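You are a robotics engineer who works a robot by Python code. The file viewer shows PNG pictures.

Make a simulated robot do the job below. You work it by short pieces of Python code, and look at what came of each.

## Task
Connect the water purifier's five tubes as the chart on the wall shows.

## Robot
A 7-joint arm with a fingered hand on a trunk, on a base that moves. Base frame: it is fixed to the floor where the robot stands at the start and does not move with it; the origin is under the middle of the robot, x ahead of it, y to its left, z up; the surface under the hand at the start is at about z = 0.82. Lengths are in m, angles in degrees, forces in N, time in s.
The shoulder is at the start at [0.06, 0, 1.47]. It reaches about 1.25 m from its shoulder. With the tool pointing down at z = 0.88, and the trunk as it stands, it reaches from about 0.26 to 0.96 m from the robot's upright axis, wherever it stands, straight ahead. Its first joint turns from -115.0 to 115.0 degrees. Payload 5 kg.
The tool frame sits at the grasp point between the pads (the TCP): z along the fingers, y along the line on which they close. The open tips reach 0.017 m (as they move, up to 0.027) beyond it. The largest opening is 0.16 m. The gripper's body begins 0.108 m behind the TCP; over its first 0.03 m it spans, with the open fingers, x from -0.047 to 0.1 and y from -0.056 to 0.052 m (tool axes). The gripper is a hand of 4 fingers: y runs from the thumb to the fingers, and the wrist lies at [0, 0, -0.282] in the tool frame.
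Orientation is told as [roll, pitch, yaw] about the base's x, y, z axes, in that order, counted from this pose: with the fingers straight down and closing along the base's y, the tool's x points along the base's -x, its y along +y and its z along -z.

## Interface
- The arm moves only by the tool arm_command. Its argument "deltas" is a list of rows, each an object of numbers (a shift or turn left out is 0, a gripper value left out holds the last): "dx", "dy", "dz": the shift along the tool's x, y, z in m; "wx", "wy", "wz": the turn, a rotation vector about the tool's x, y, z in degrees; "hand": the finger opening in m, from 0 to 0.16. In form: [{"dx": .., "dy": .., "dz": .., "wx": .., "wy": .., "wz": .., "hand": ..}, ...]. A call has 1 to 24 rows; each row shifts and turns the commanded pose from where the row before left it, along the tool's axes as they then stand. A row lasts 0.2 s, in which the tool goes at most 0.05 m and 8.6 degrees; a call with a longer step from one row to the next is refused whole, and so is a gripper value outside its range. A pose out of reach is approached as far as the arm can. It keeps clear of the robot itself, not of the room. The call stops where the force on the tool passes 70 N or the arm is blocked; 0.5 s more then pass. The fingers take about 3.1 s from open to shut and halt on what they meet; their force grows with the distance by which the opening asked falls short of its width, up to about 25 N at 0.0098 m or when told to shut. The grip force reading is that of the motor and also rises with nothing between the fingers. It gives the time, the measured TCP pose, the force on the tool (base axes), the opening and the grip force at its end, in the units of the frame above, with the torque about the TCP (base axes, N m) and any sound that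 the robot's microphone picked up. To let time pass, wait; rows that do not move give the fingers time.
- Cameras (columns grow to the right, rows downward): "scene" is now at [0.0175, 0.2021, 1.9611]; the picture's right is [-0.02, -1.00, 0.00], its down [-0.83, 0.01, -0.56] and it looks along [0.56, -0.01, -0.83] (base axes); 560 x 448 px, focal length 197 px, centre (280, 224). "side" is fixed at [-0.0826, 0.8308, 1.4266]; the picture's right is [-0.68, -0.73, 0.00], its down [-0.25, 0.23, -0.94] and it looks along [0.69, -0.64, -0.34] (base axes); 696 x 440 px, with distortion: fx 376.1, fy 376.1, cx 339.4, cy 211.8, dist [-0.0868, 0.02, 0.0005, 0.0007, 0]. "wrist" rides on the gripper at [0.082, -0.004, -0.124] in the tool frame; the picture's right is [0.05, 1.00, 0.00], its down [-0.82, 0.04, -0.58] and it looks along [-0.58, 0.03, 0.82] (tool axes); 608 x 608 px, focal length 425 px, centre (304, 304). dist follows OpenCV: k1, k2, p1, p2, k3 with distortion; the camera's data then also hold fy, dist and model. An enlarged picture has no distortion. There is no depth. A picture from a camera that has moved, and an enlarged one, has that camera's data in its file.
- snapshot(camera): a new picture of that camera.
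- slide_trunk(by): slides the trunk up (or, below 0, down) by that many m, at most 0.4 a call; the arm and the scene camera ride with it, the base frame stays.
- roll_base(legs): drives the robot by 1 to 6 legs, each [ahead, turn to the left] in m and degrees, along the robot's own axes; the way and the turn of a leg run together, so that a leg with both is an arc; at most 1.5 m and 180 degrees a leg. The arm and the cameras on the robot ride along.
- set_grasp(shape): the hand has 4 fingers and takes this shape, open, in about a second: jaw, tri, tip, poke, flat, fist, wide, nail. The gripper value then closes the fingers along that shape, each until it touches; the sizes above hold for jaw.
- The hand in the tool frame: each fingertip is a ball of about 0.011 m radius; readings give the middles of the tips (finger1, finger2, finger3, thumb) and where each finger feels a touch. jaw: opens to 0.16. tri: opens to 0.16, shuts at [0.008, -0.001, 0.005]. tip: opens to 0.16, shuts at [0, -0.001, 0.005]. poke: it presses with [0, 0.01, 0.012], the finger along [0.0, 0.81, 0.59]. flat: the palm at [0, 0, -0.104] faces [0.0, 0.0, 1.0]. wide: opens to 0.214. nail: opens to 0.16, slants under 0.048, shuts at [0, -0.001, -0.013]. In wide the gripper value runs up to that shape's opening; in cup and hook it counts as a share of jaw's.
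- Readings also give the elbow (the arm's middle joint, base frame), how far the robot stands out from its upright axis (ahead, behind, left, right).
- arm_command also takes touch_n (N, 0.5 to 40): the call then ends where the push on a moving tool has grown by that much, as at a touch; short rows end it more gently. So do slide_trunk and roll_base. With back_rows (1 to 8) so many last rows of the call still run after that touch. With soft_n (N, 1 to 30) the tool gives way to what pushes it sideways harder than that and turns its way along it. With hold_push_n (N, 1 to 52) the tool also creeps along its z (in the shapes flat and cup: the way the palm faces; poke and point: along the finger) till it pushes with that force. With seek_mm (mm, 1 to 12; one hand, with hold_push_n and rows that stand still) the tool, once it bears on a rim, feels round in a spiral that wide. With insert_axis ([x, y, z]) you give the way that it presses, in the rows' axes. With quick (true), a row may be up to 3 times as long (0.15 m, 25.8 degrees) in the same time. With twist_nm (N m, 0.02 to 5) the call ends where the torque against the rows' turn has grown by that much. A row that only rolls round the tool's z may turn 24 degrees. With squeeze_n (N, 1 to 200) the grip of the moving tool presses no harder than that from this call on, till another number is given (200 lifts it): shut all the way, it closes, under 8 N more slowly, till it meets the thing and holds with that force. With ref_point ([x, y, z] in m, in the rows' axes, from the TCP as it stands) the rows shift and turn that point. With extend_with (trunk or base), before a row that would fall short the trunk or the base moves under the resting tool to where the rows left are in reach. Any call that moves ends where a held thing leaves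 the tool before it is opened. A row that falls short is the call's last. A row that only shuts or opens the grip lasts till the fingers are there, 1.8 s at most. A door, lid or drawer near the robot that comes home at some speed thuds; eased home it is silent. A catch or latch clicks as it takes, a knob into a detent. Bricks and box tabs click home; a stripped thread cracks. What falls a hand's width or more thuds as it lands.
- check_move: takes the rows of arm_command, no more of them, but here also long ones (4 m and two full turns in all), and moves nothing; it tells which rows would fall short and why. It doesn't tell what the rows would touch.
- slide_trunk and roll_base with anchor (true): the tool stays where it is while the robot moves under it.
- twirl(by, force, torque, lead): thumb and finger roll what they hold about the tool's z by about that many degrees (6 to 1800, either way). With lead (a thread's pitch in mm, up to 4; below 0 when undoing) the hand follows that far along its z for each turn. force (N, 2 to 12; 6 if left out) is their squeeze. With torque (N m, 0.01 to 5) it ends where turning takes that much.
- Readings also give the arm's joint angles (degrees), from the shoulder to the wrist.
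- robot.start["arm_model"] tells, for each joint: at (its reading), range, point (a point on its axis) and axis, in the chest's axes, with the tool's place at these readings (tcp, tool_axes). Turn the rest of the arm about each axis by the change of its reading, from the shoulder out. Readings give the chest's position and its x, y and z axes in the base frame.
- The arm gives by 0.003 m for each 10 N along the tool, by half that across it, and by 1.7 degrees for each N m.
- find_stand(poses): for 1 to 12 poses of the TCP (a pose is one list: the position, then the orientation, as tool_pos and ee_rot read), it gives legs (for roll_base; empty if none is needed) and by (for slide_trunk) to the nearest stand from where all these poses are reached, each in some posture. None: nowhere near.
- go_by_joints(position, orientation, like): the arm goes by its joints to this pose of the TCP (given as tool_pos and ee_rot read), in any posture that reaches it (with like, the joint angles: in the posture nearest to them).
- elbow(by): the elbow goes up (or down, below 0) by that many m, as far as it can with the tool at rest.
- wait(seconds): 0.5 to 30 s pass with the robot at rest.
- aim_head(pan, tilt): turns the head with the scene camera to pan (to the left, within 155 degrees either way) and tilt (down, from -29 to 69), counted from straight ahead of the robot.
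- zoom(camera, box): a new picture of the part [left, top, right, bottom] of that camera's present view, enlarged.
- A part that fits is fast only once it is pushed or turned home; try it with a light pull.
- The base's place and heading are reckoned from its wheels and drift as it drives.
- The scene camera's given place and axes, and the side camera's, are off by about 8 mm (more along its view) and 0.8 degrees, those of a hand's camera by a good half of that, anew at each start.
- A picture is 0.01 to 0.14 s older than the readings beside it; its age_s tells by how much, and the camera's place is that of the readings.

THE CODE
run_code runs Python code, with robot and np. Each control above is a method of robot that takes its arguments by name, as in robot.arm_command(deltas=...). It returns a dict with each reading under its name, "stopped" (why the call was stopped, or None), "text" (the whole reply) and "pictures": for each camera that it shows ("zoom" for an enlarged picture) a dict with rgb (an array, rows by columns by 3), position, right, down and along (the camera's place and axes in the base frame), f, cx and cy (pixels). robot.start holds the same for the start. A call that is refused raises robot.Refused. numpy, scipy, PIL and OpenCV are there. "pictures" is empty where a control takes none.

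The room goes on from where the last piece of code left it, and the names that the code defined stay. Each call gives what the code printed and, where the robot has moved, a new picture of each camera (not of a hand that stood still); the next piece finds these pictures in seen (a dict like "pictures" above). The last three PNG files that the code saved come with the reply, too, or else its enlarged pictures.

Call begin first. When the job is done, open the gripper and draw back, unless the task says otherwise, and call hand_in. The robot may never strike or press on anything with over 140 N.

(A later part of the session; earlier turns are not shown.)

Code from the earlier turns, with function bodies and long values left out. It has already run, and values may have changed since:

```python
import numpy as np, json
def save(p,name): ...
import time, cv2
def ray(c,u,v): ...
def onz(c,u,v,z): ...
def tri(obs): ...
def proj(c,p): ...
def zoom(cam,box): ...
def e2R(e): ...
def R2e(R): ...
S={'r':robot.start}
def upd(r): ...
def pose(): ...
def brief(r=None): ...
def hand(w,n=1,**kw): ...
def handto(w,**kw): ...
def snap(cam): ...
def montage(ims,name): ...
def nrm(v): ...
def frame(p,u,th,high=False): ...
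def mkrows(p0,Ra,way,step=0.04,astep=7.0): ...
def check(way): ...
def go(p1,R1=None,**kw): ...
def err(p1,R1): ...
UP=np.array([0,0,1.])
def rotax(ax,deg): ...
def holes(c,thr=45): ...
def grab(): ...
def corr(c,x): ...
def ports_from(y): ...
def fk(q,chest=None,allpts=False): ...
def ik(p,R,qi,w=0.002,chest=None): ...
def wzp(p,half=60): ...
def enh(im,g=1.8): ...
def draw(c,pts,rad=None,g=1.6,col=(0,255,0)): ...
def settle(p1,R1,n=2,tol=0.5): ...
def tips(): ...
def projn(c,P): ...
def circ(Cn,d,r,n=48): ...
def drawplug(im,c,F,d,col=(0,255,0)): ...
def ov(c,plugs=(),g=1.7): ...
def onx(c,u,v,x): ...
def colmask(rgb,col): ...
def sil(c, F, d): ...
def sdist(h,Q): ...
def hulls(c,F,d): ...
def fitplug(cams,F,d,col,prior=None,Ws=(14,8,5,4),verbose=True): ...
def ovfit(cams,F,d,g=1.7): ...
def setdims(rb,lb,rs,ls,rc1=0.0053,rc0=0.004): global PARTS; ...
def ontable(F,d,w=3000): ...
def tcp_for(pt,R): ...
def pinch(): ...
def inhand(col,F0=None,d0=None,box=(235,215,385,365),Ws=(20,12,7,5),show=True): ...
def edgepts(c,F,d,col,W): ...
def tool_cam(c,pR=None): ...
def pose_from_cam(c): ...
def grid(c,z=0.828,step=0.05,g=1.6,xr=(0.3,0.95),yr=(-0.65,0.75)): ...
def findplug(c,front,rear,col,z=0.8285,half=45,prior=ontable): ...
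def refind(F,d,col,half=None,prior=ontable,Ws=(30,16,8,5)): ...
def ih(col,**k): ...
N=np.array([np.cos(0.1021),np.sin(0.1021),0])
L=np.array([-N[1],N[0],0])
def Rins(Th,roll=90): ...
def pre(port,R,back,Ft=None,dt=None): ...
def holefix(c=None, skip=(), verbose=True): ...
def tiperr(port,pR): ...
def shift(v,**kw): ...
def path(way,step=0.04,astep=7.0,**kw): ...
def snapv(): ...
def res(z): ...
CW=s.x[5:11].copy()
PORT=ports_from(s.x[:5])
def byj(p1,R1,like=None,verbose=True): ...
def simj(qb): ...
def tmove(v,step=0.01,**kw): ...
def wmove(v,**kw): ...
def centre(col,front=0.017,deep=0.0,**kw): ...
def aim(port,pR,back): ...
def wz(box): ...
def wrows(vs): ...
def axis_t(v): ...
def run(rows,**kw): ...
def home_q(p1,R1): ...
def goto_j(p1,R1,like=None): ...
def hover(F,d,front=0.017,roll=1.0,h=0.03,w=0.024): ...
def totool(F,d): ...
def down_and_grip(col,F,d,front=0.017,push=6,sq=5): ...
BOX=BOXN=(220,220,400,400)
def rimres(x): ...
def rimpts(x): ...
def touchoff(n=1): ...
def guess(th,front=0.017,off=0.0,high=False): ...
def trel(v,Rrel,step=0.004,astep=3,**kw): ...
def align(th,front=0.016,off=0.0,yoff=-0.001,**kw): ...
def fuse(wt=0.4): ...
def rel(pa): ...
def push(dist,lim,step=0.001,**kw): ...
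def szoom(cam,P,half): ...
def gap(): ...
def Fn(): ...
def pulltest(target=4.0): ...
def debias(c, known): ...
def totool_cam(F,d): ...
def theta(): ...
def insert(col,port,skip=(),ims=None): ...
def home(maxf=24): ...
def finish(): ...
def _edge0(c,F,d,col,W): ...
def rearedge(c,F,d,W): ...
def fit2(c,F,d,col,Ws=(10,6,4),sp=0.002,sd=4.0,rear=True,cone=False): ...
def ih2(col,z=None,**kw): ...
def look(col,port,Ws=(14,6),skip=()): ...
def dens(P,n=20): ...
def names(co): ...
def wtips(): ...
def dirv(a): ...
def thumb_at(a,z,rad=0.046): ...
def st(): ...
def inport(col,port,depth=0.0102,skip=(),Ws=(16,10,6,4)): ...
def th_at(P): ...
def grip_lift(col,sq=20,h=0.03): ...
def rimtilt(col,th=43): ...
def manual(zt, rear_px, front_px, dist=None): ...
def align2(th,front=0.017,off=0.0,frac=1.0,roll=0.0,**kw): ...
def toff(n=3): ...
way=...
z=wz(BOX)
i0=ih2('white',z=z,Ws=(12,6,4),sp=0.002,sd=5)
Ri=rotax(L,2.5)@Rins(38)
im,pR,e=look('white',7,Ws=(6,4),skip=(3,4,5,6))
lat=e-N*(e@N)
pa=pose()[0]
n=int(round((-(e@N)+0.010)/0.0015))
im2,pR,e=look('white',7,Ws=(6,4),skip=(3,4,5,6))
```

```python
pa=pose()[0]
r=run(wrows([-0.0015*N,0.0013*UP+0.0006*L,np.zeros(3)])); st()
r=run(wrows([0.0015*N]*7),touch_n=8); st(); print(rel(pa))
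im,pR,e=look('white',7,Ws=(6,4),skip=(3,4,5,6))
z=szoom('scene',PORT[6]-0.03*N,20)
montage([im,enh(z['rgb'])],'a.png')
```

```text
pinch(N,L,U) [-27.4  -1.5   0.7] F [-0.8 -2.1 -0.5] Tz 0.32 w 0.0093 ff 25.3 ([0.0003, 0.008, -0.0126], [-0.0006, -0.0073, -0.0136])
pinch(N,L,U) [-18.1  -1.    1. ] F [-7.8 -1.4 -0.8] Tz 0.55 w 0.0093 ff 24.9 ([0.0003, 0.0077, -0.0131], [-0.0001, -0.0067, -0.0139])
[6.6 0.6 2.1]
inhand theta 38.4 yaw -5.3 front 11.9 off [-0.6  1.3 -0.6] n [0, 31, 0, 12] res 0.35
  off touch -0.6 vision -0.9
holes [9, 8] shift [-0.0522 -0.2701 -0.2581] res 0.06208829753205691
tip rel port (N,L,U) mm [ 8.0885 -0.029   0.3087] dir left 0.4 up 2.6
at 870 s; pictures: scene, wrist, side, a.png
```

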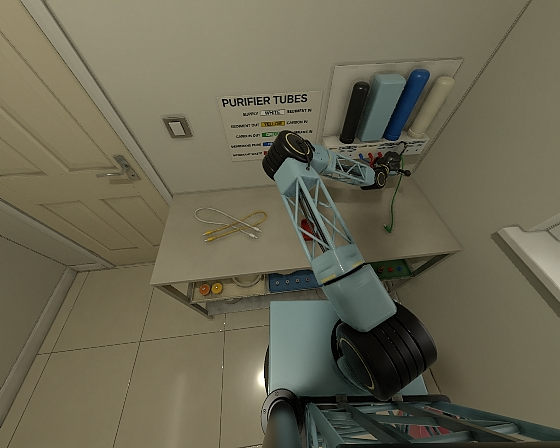

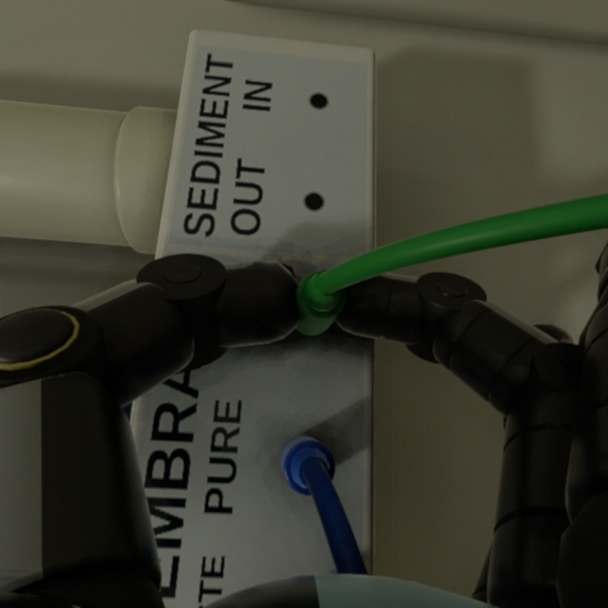

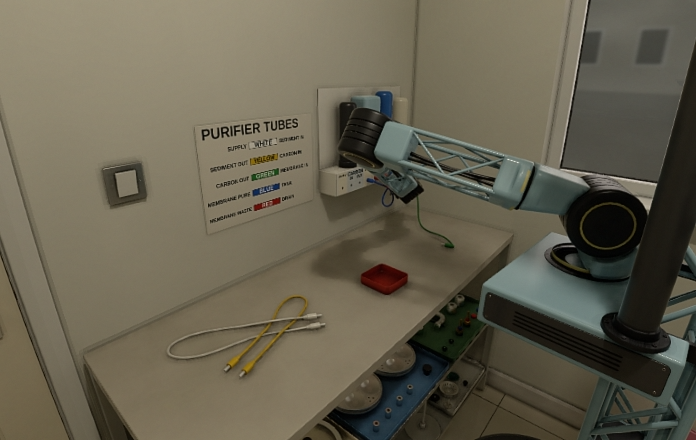

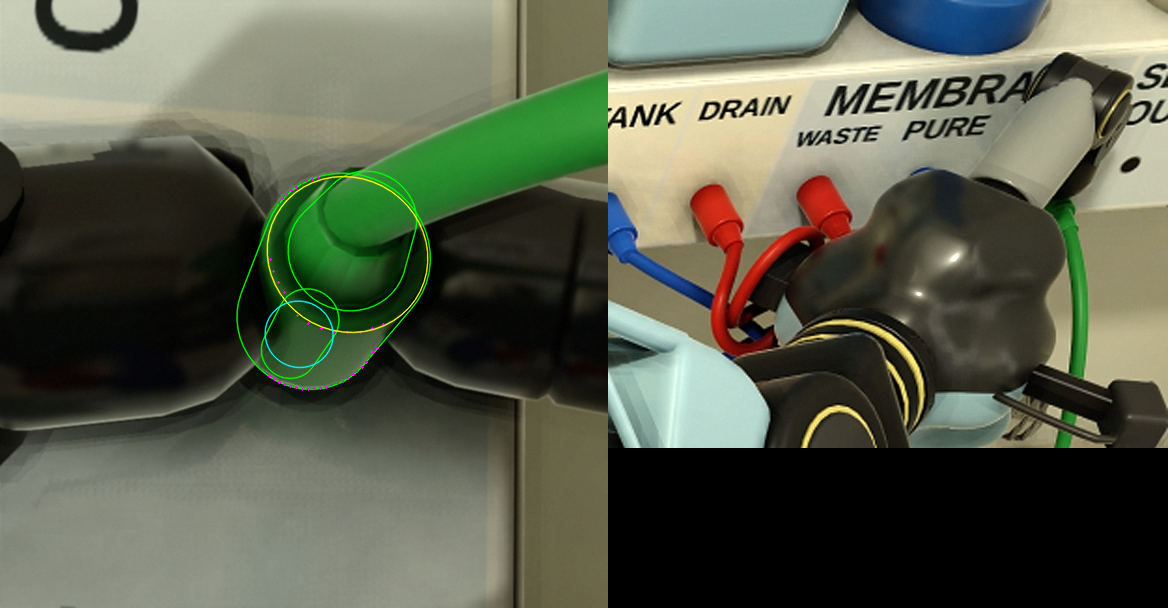

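```python
r=push(0.003,6); st()
r=hand(0.0185,n=1); st()
r=run(wrows([-0.0025*N]*2+[np.zeros(3)])); st()
im=inport('white',7,skip=(3,4,5,6),Ws=(14,8,5,4))
montage([im],'a.png')
```

```text
moved [ 1.6 -0.3  0.7] F(N,L,U) [-11.   -2.3  -0.5] w 0.0093 ff 24.9
pinch(N,L,U) [-16.6  -1.3   1.7] F [-11.   -2.3  -0.5] Tz 0.63 w 0.0093 ff 24.9 ([-0.0006, 0.0083, -0.0136], [-0.0012, -0.0082, -0.0131])
pinch(N,L,U) [-17.4  -1.9   1.6] F [-1.9 -1.1 -0.9] Tz 0.34 w 0.0189 ff 0.0 None
pinch(N,L,U) [-18.7  -0.5  -0.8] F [-2.2 -1.8 -0.4] Tz 0.45 w 0.0189 ff 0.1 None
holes [9, 8] shift [0.2716 0.4841 0.7068] res 0.12037597778464715
inhand theta 40.2 yaw -2.4 front 14.4 off [-0.5  0.9 -0.5] n [0, 69, 0, 5] res 0.62
tip rel port (N,L,U) mm [ 9.3051 -0.8788 -0.9314] dir left -1.6 up -0.2
at 875 s; pictures: scene, wrist, side, a.png
```

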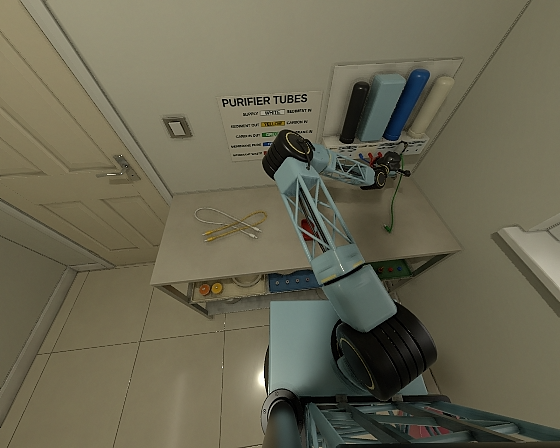

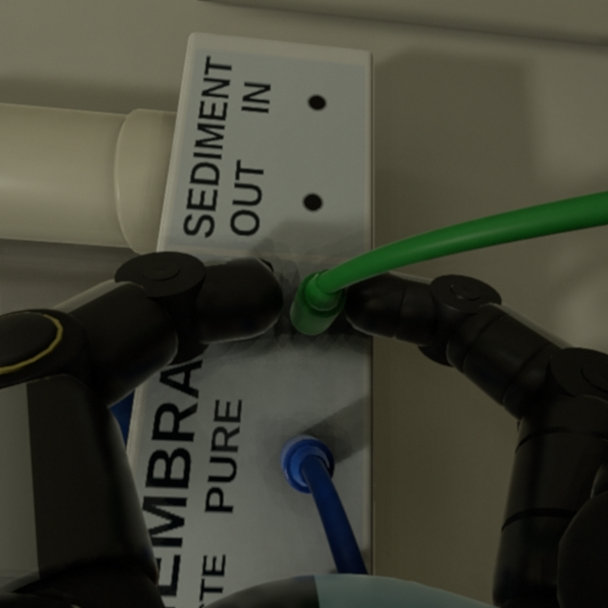

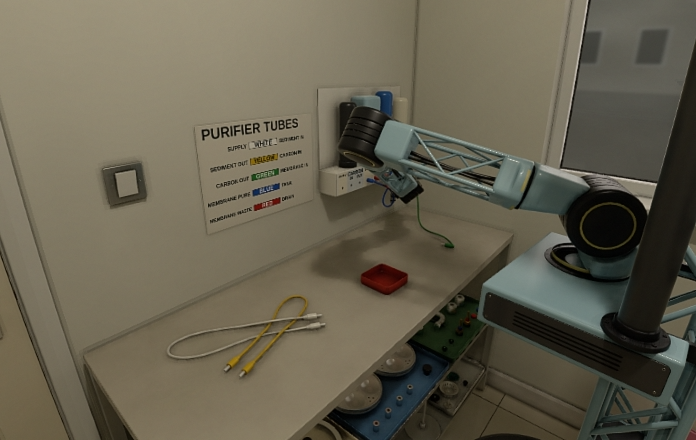

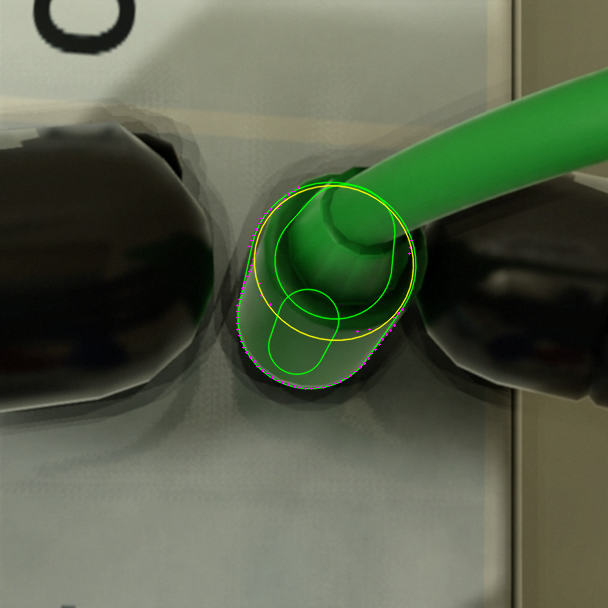

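```python
r=run(wrows([-0.002*N]*2+[np.zeros(3)])); st()
r=hand(0.0,squeeze_n=5); st(); r=hand(0.0,squeeze_n=25); st()
z0=wz(BOX)
got=home(maxf=27); print(got); st()
z=wz(BOX); montage([enh(z0['rgb']),enh(z['rgb'])],'a.png')
```

```text
pinch(N,L,U) [-22.5  -0.7   0.9] F [-1.3 -2.2  1.4] Tz 0.31 w 0.0189 ff 0.1 None
pinch(N,L,U) [-21.2  -1.   -0.9] F [-1.1 -2.2  0.4] Tz 0.32 w 0.0112 ff 4.8 ([0.0001, 0.0067, -0.0145], [0.0002, -0.0069, -0.0136])
pinch(N,L,U) [-20.8  -1.   -0.9] F [-0.9 -2.6  0. ] Tz 0.36 w 0.0093 ff 25.2 ([0.0002, 0.007, -0.0128], [-0.0002, -0.0071, -0.0137])
moved [-0.  -0.4  0.1] F(N,L,U) [-2.9 -2.1 -0.5] w 0.0084 ff 25.0
   pinch-face 20.8
moved [-1.  -0.6  1.1] F(N,L,U) [-7.2 -0.7  0.7] w 0.0088 ff 25.2
   pinch-face 21.8
moved [0.2 0.5 0.3] F(N,L,U) [-9.4 -0.5  0. ] w 0.0089 ff 24.8
   pinch-face 21.7
moved [ 2.1 -0.3 -1.1] F(N,L,U) [-11.8  -1.   -1.1] w 0.009 ff 24.7
   pinch-face 19.6
moved [0.2 1.3 0.6] F(N,L,U) [-15.6  -1.3  -0.4] w 0.0093 ff 25.3
   pinch-face 19.4
moved [ 0.5 -0.2 -0.2] F(N,L,U) [-19.6  -1.2  -0.1] w 0.0096 ff 25.3
   pinch-face 18.9
moved [ 1.  -0.5  0. ] F(N,L,U) [-21.4  -0.5   0.5] w 0.0099 ff 24.6
   pinch-face 18.0
!! heard: snap
moved [ 4.3 -0.1 -1. ] F(N,L,U) [-19.2  -1.1   0.7] w 0.0099 ff 25.5
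   pinch-face 13.7
True
pinch(N,L,U) [-13.7  -1.4  -1.2] F [-19.2  -1.1   0.7] Tz 0.86 w 0.0099 ff 25.5 ([-0.001, 0.0073, -0.0141], [-0.0013, -0.0076, -0.0153])
at 883 s; pictures: scene, wrist, side, a.png
```

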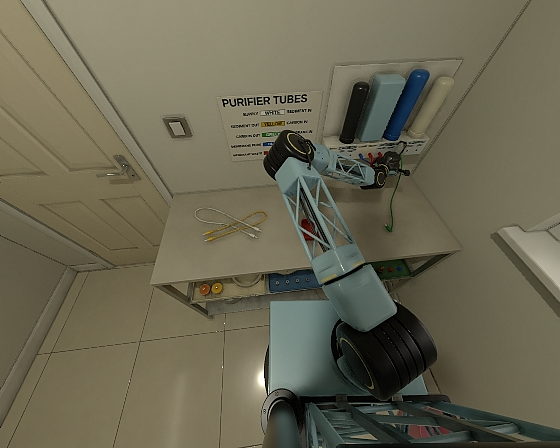

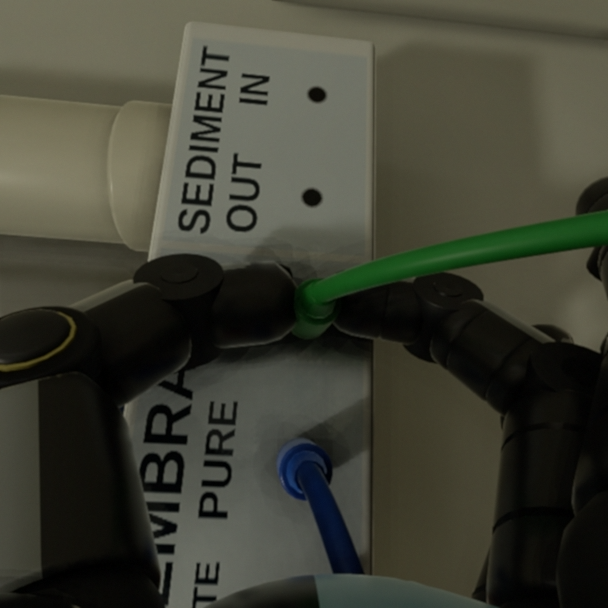

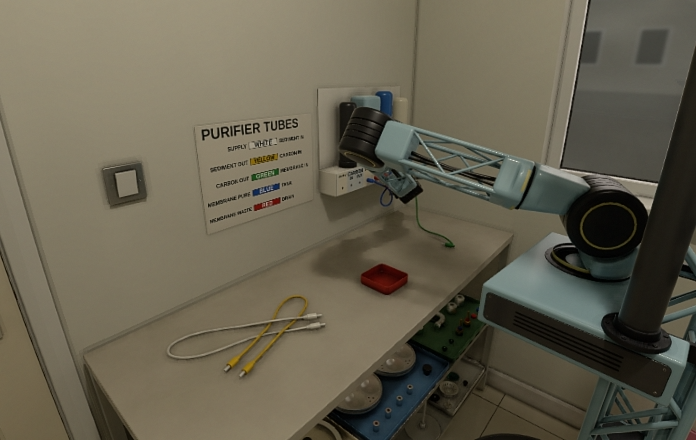

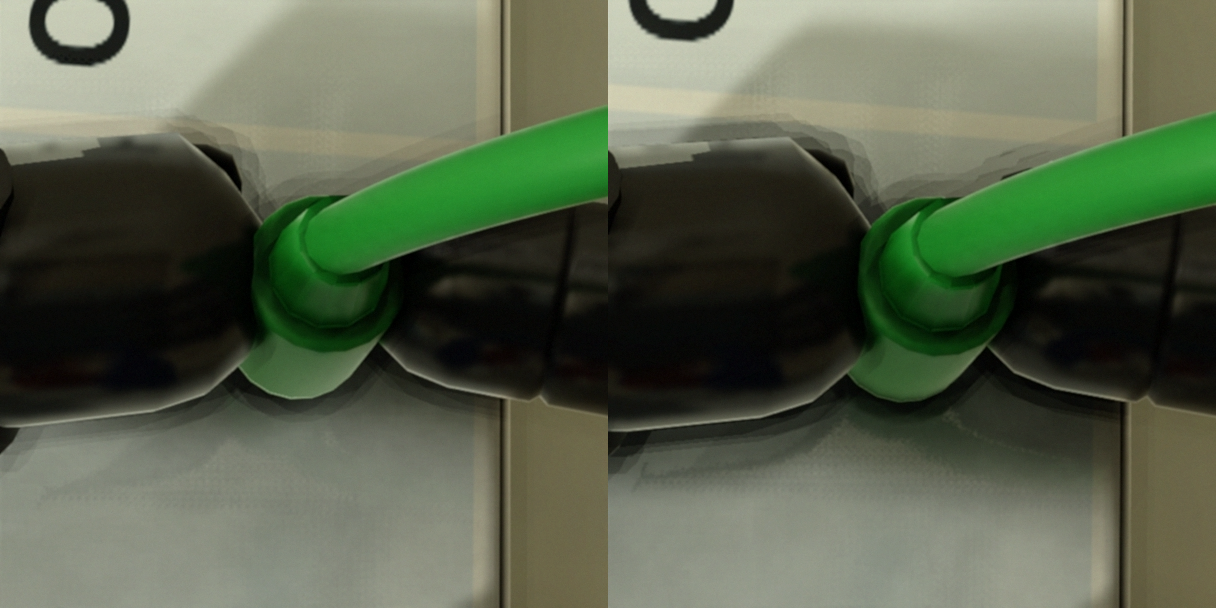

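```python
pulltest(target=2.0); r=handto(0.030); tips()
r=wmove(-0.014*N+0.018*L); st(); r=wmove(-0.06*N+0.025*L+0.02*UP); st()
r=wmove(-0.12*N+0.05*L+0.05*UP); brief()
z=szoom('scene',PORT[5]-0.10*N-0.08*UP,50)
r=goto_j(np.array([0.58,-0.20,1.06]),frame(dirv(-30),UP,5))
c=corr(snap('wrist'),CW); z2=szoom('side',PORT[5]-0.14*N-0.12*UP,70)
montage([enh(z['rgb']),grid(c),enh(z2['rgb'])],'a.png')
```

```text
pull 2.6 N, pinch-face 16.4
w 0.031 ff 0.0 F [-3.2, -2.4, -0.8] tips [0.0002, 0.0262, -0.0126] [0.0, -0.0275, -0.0139] touch None stop None None
pinch(N,L,U) [-29.5  15.7   0. ] F [-1.5 -3.1  1.1] Tz 0.32 w 0.0304 ff 0.1 None
pinch(N,L,U) [-90.1  42.6  19.5] F [0.5 0.  0.1] Tz 0.01 w 0.0304 ff 0.0 None
t 894.0 pos [0.6641, -0.3212, 1.1125] rot [-88.6, 2.1, 43.8] F [0.2, 0.1, -0.2] T [0.03, 0.01, 0.02] w 0.0304 ff 0.0 stop None
   q [-39.9, 61.8, -66.1, 137.7, -153.8, 53.6, 42.2] elbow [0.4293, 0.2555, 1.3918]
q [ 20.  16.  -0. 120.  -1.  40. -80.] 0.0
tcp range [ 0.4562 -0.4262  0.9844] [ 0.6646 -0.2     1.1144]
t 900.3 pos [0.5789, -0.2, 1.0602] rot [-0.2, -4.9, -30.0] F [0.1, 1.1, -0.2] T [-0.05, 0.0, -0.01] w 0.0306 ff 0.1 stop None
   q [19.2, 15.9, -1.6, 119.4, -0.9, 39.9, -80.1] elbow [0.2289, -0.0596, 1.6381]
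at 900 s; pictures: scene, wrist, side, a.png
```

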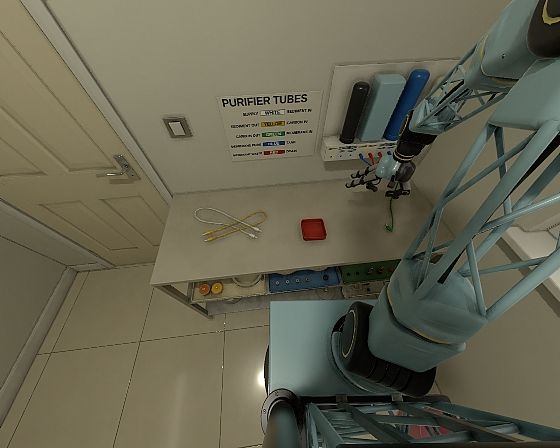

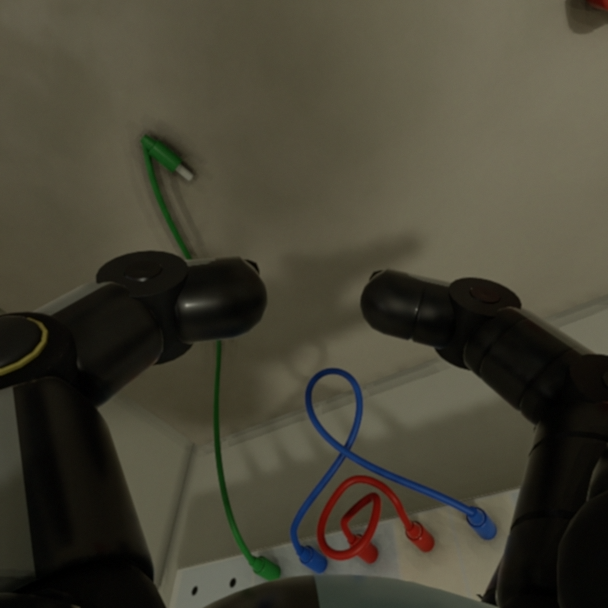

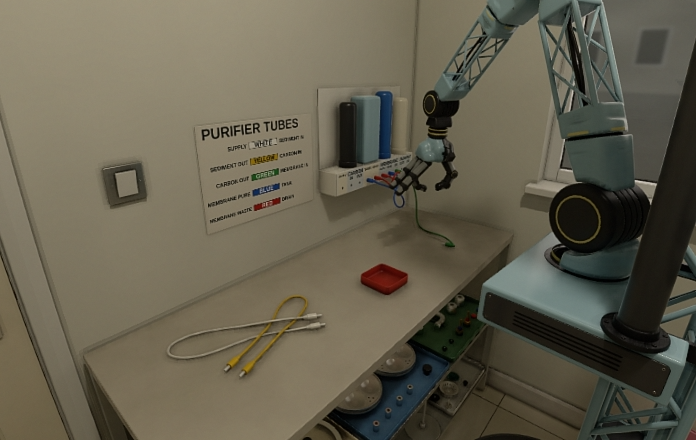

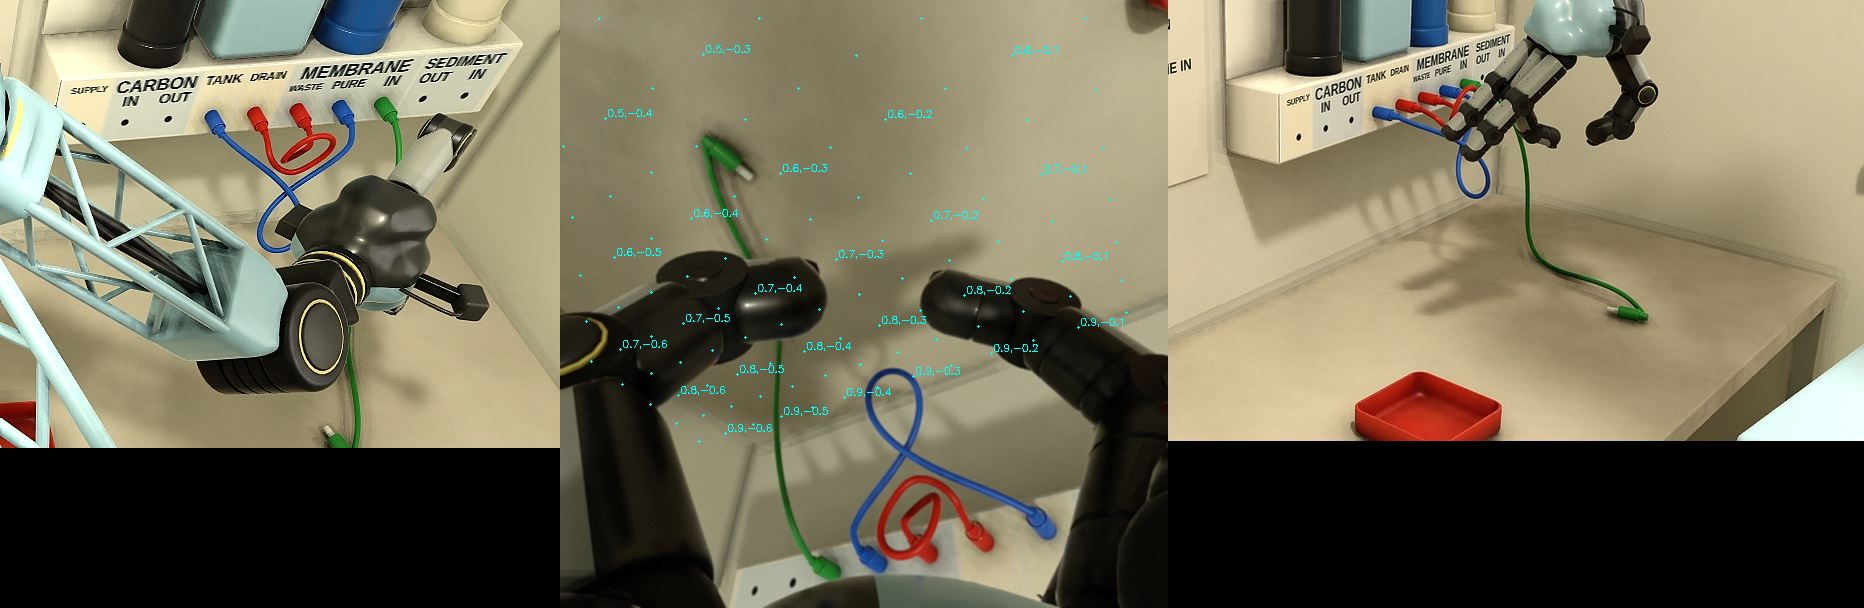

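```python
F,d,im=findplug(c,(178,166),(157,148),'green'); print(np.degrees(np.arctan2(d[1],d[0])))
zs2=debias(z2,[(F,(1619-1168,312)),(F+0.0147*d,(1607-1168,309))])
sp2=np.array([(1645,312),(1638,300),(1628,291),(1610,283),(1580,276),(1550,267),(1533,252),(1527,230),(1527,190)])-[1168,0]
T=[]
for q in [(147,150),(150,170),(155,188),(162,207),(175,232),(189,256)]:
    best=min(((tri([(c,*q),(zs2,*s)])) for s in dens(sp2,12)),key=lambda t:t[1].sum()); T.append(best[0]); print(q,best[0].round(3),best[1].sum().round(4))
T=np.array(T); print(F-0.033*d)
montage([im,enh(szoom('side',F,20)['rgb'])],'a.png')
```

```text
fit [ 0.5788 -0.3311  0.8253] [ 0.9571  0.2839 -0.0581] n [102] med 0.44
16.520884696141035
(147, 150) [ 0.554 -0.339  0.838] 0.0002
(150, 170) [ 0.567 -0.345  0.844] 0.0003
(155, 188) [ 0.581 -0.35   0.846] 0.0005
(162, 207) [ 0.599 -0.357  0.844] 0.0001
(175, 232) [ 0.626 -0.364  0.84 ] 0.0011
(189, 256) [ 0.656 -0.374  0.833] 0.0002
[ 0.5472 -0.3404  0.8272]
at 900 s; pictures: a.png
```

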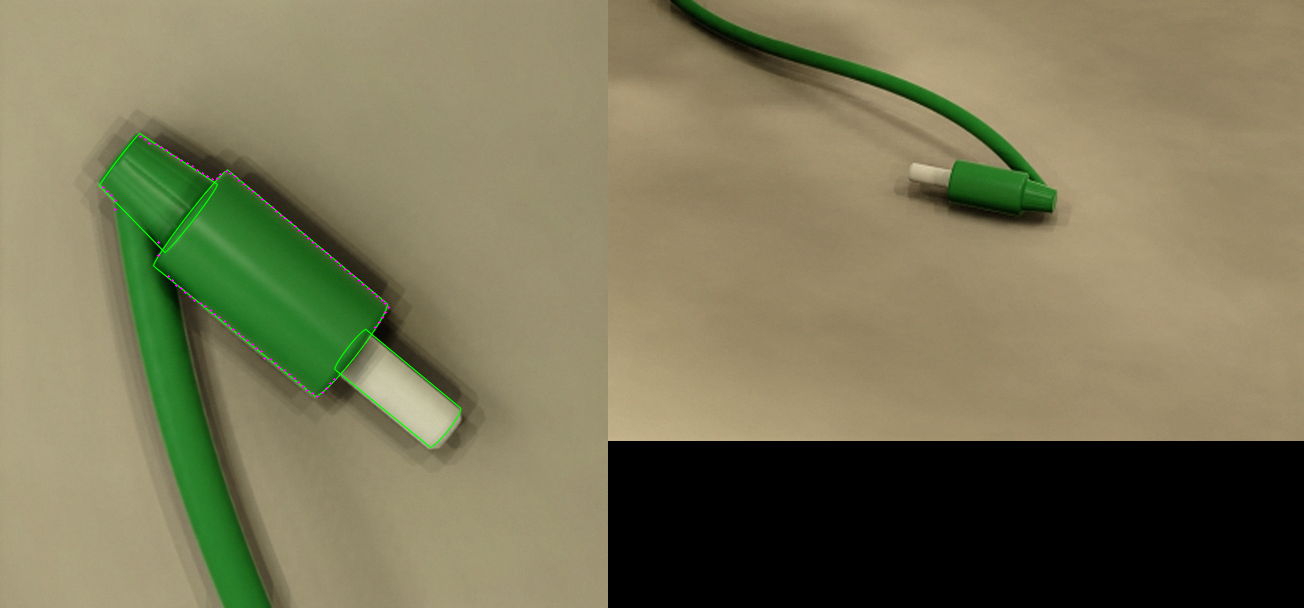

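```python
Rm=frame(dirv(-110),UP,0); Rq=rotax(dirv(163),6)@frame(dirv(163),UP,0); print(Rq[:,1])
TP=np.array([0.613,-0.361,0.842])
r=handto(0.022)
r=path([(tcp_for([0.56,-0.28,1.0],Rm),Rm),(tcp_for(TP+[-0.02,0,0.07],Rq),Rq),(tcp_for(TP+[0,0,0.03],Rq),Rq)],step=0.03,astep=8); brief()
c=corr(snap('wrist'),CW); im=ov(c,[(F,d)])
for P in T: cv2.circle(im,tuple(int(x) for x in proj(c,P)),3,(255,0,255),-1)
montage([im],'a.png')
```

```text
[-0.2908 -0.9511  0.1045]
t 906.9 pos [0.6141, -0.3616, 0.8602] rot [5.8, 0.1, 163.0] F [0.2, -0.4, 0.1] T [-0.01, 0.0, 0.01] w 0.0212 ff 0.1 stop None
   q [4.8, 48.9, -35.0, 104.8, 35.5, 36.0, 48.1] elbow [0.4565, -0.0572, 1.4703]
at 907 s; pictures: scene, wrist, side, a.png
```

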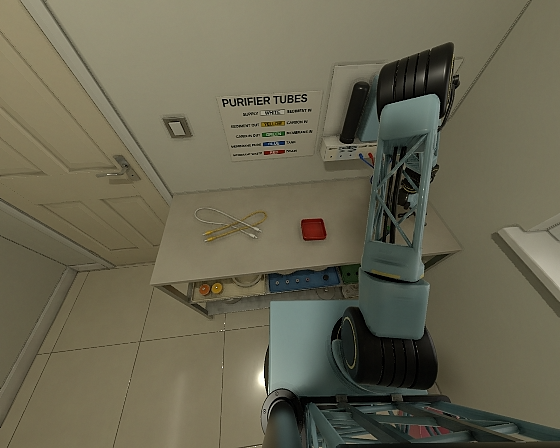

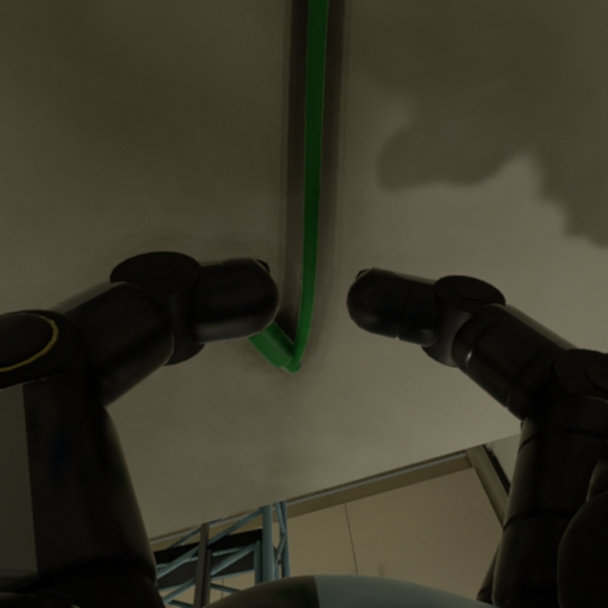

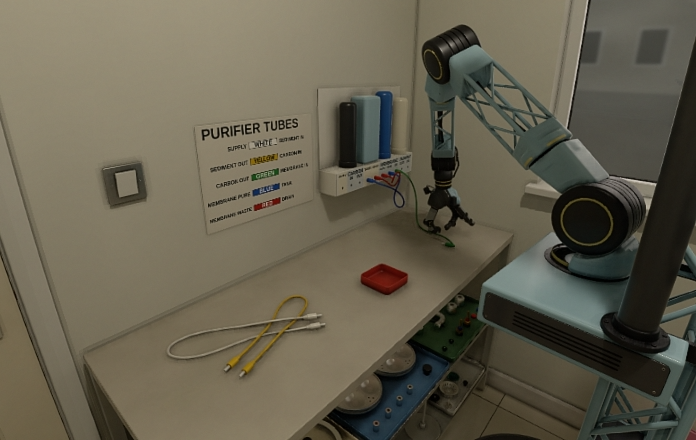

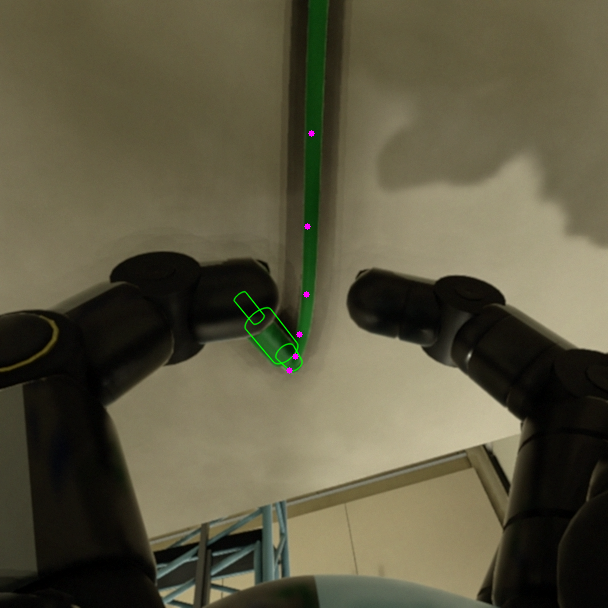

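```python
r=go(tcp_for(TP+[0,0,0.001],Rq),Rq,step=0.008); r=hand(0.0,squeeze_n=8); tips()
r=hand(0.0,squeeze_n=8); tips()
r=wmove([0.0,0.01,0.085],step=0.012); tips()
r=upd(robot.wait(seconds=1.5))
c=corr(snap('wrist'),CW); z=szoom('side',pinch()+[-0.03,0,-0.03],32)
montage([enh(c['rgb']),enh(z['rgb'])],'a.png')
```

```text
w 0.0 ff 8.3 F [-0.1, 0.9, 0.6] tips [0.0007, 0.0094, -0.0118] [-0.0003, -0.0152, -0.0126] touch None stop None None
w 0.0 ff 8.1 F [-0.5, 0.7, -0.8] tips [0.0007, 0.0094, -0.0118] [0.0009, -0.0146, -0.0124] touch None stop None None
w 0.0 ff 8.1 F [0.0, 0.2, 0.1] tips [0.0007, 0.0094, -0.0118] [0.0009, -0.0146, -0.0124] touch None stop None None
at 915 s; pictures: scene, wrist, side, a.png
```

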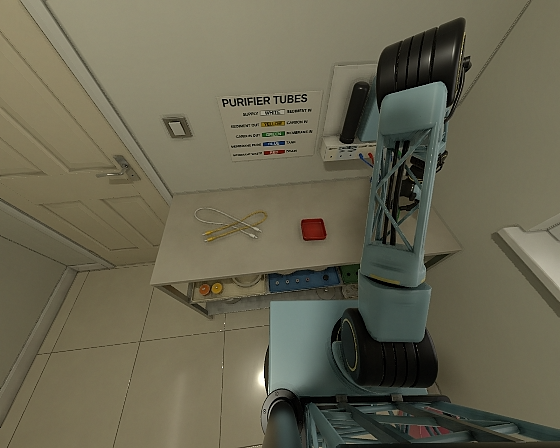

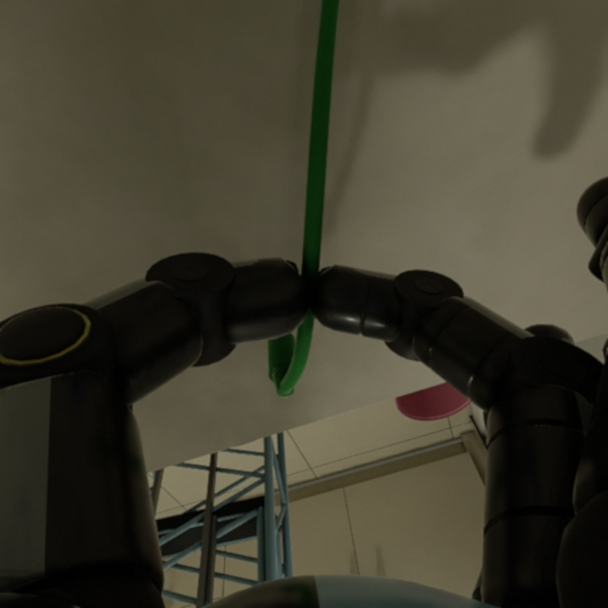

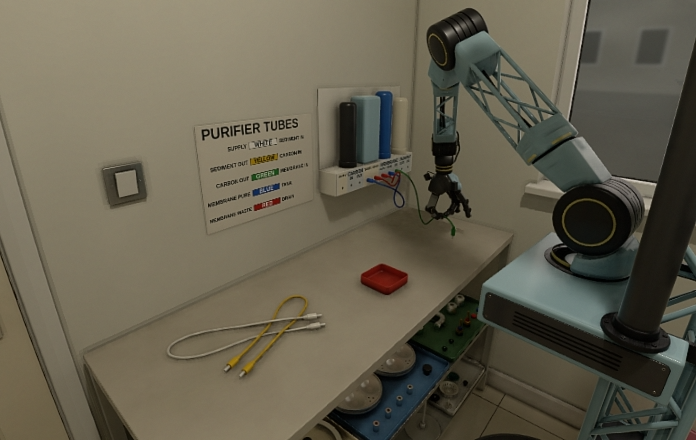

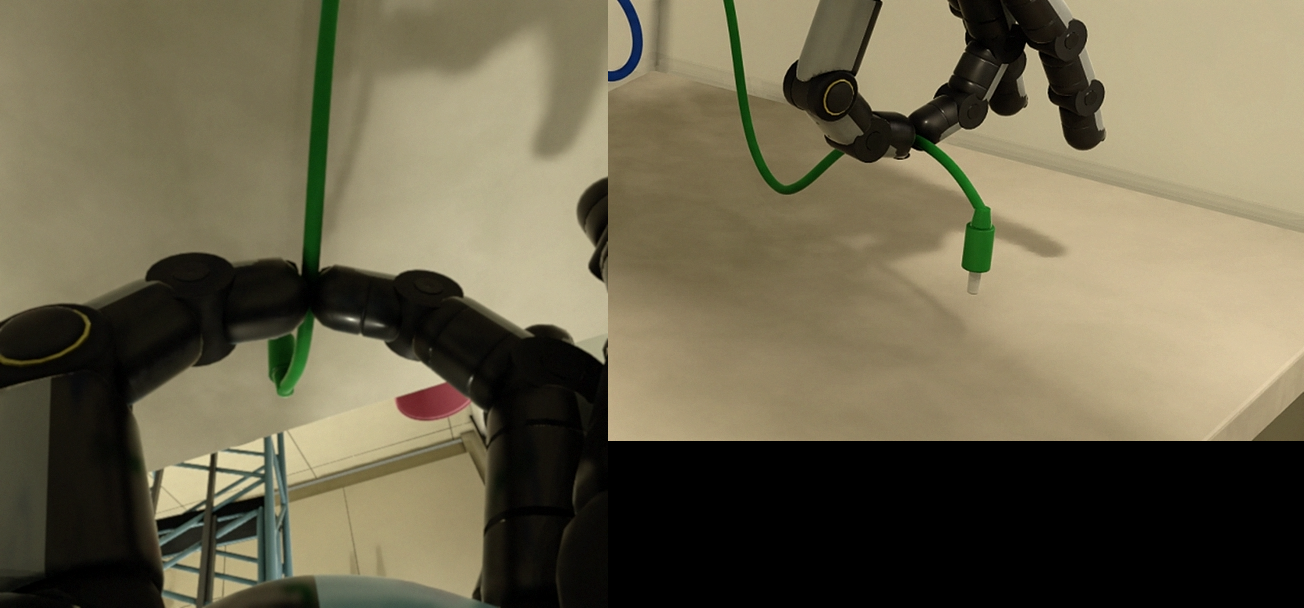

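```python
pc=pinch(); print(pc)
r=path([(tcp_for([pc[0]-0.035,pc[1]+0.01,pc[2]-0.005],Rq),Rq)],step=0.008); r=upd(robot.wait(seconds=1.0))
x0=pc[0]-0.035; y0=pc[1]+0.01
r=path([(tcp_for(P,Rq),Rq) for P in ([x0,y0,0.908],[x0+0.012,y0,0.898],[x0+0.028,y0,0.885],[x0+0.042,y0,0.868],[x0+0.052,y0,0.846])],step=0.005)
z=szoom('side',pinch()+[-0.03,0,0.0],32)
r=handto(0.024); r=wmove([0,0,0.045],step=0.012); r=wmove([-0.05,0.005,0])
c=corr(snap('wrist'),CW)
montage([enh(z['rgb']),grid(c)],'a.png')
```

```text
[ 0.6134 -0.3527  0.9269]
at 926 s; pictures: scene, wrist, side, a.png
```

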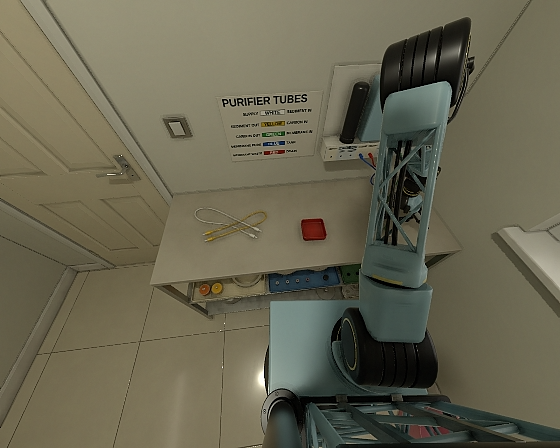

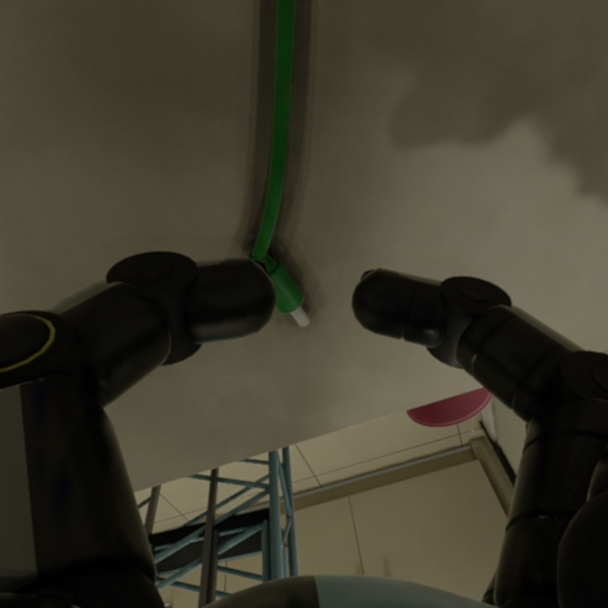

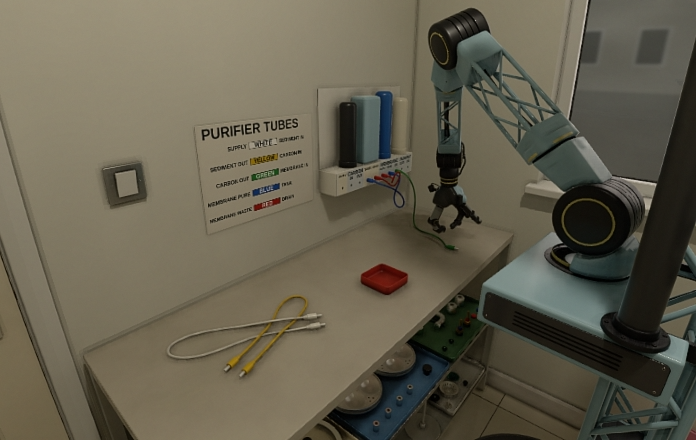

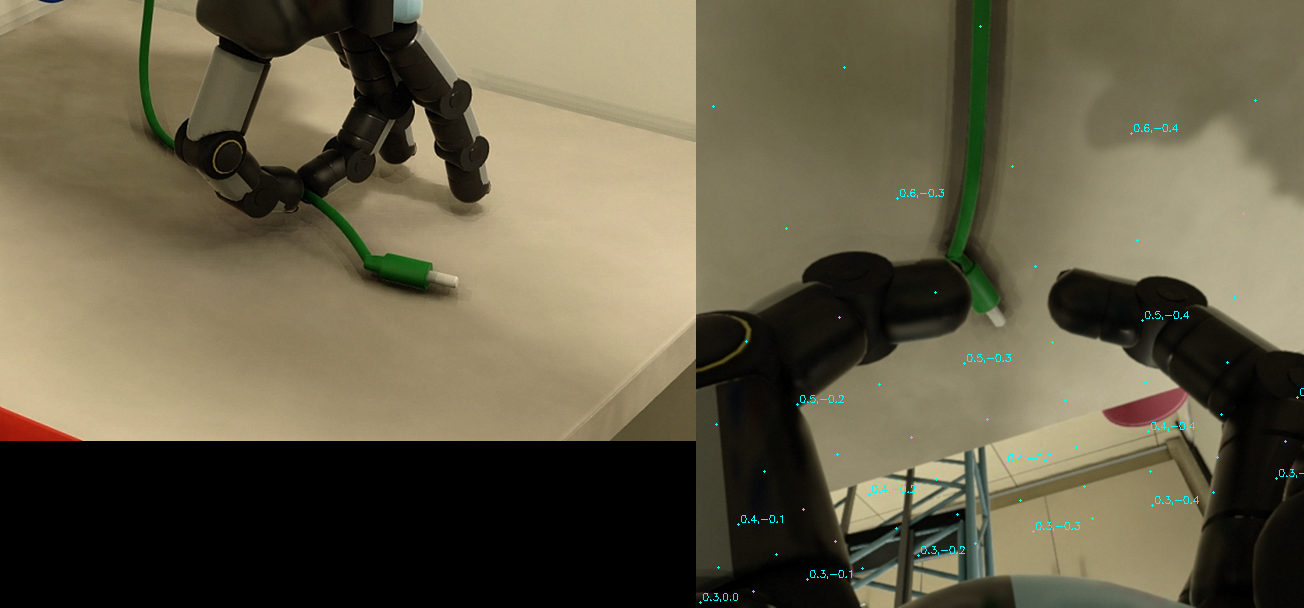

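```python
F,d,im=findplug(c,(293,305),(272,272),'green',half=55); print(np.degrees(np.arctan2(d[1],d[0])))
Rg=hover(F,d,front=0.0165,roll=0.3,h=0.025); brief()
ims=down_and_grip('green',F,d,front=0.0165); print(wtips())
montage([im]+ims,'a.png')
```

```text
fit [ 0.5349 -0.3219  0.8253] [-0.9668 -0.2384 -0.0917] n [79] med 0.17
-166.14832280774215
t 928.0 pos [0.549, -0.3199, 0.8432] rot [0.1, -0.2, -166.2] F [-0.1, -0.5, 0.2] T [0.0, -0.03, -0.01] w 0.0245 ff 0.0 stop None
   q [15.6, 42.1, -21.5, 115.3, 30.7, 28.0, 16.6] elbow [0.4084, -0.1105, 1.5115]
fit [ 0.536  -0.3221  0.827 ] [-0.955  -0.2628 -0.1373] n [104] med 0.46
STOPPED stopped in row 6: the force on the tool changed by as much as was asked; the commanded pos
w 0.0248 ff 0.1 F [0.3, -0.4, 1.3] tips [0.0, 0.0233, -0.0127] [-0.0001, -0.0247, -0.0139] touch [None, None, None, [0.0003, -0.0255, -0.0026]] stop stopped in row 6: the force on the tool changed by as much as was asked; the commanded pose now lies on the row's line, as far along as the tool got None
[ 0.5525 -0.3178  0.8313]
[[ 0.6112 -0.4335  0.834 ]
 [ 0.5582 -0.3414  0.8311]
 [ 0.5528 -0.4456  0.8323]
 [ 0.5468 -0.2948  0.8321]]
at 930 s; pictures: scene, wrist, side, a.png
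```

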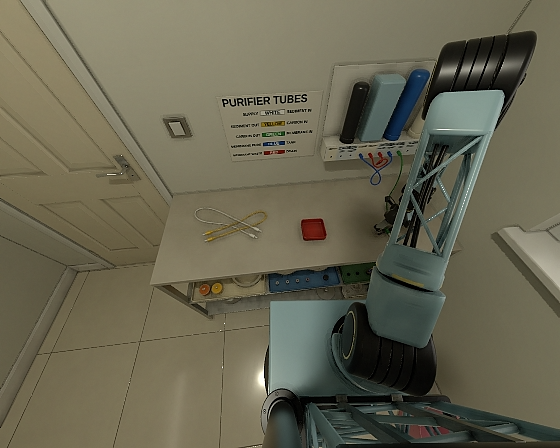

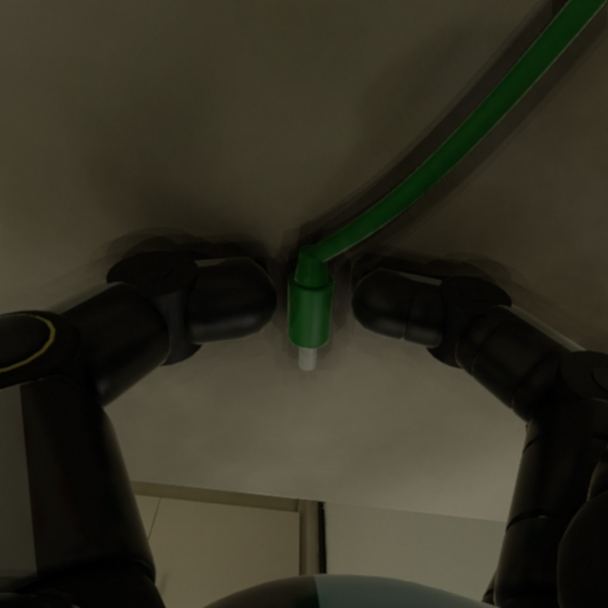

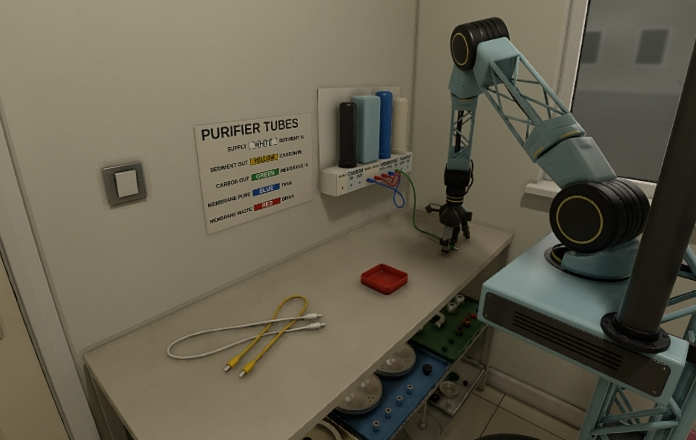

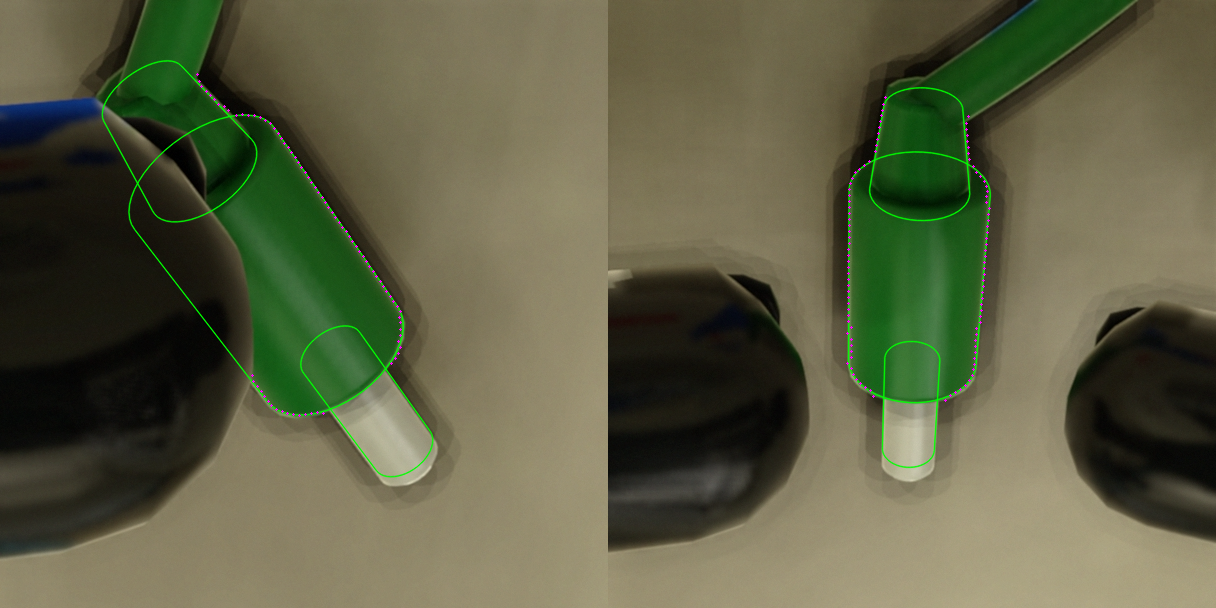

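```python
def grip_lift(col,sq=20,h=0.03,front=0.0165):
    r=hand(0.024,n=3,hold_push_n=7)
    r=hand(0.0,squeeze_n=9,hold_push_n=9); tips(); print(pinch())
    if r['gripper_width']>0.012 or r['finger_force']<6: r=hand(0.0,squeeze_n=9,hold_push_n=9); tips()
    r=wmove([0,0,h],step=0.008); r=hand(0.0,squeeze_n=sq); tips()
    guess(-1,front,0.004); return ih(col,Ws=(16,10,6,4))
S['nostem']=False
im=grip_lift('green'); toff(2)
montage([im],'a.png')
```

```text
w 0.0116 ff 5.4 F [-0.7, -0.3, 9.2] tips [0.0004, 0.0153, -0.0119] [-0.0001, -0.0195, -0.0137] touch [None, [0.0003, 0.0123, -0.0037], None, [0.0003, -0.0166, -0.0038]] stop None None
[ 0.5532 -0.3167  0.832 ]
w 0.0095 ff 9.6 F [-0.2, -4.2, 7.9] tips [0.0004, 0.0133, -0.0122] [-0.0003, -0.0185, -0.0152] touch [[0.0301, 0.1158, 0.0007], [0.0002, 0.0055, -0.0102], [-0.0299, 0.1148, 0.0011], [0.0002, -0.0108, -0.0103]] stop None None
w 0.0077 ff 19.9 F [0.0, -0.8, 0.9] tips [0.0004, 0.0133, -0.0122] [0.0004, -0.0173, -0.015] touch [None, [-0.0001, 0.0063, -0.0112], None, [0.0005, -0.0086, -0.0107]] stop None None
inhand F [-0.0198 -0.0021 -0.0068] d [-0.9999  0.0155 -0.0021] theta -0.1 yaw 0.9 front 19.8 off [-0.0341 -1.3689  6.2036] n 79
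touch offset 5.4
at 936 s; pictures: scene, wrist, side, a.png
```

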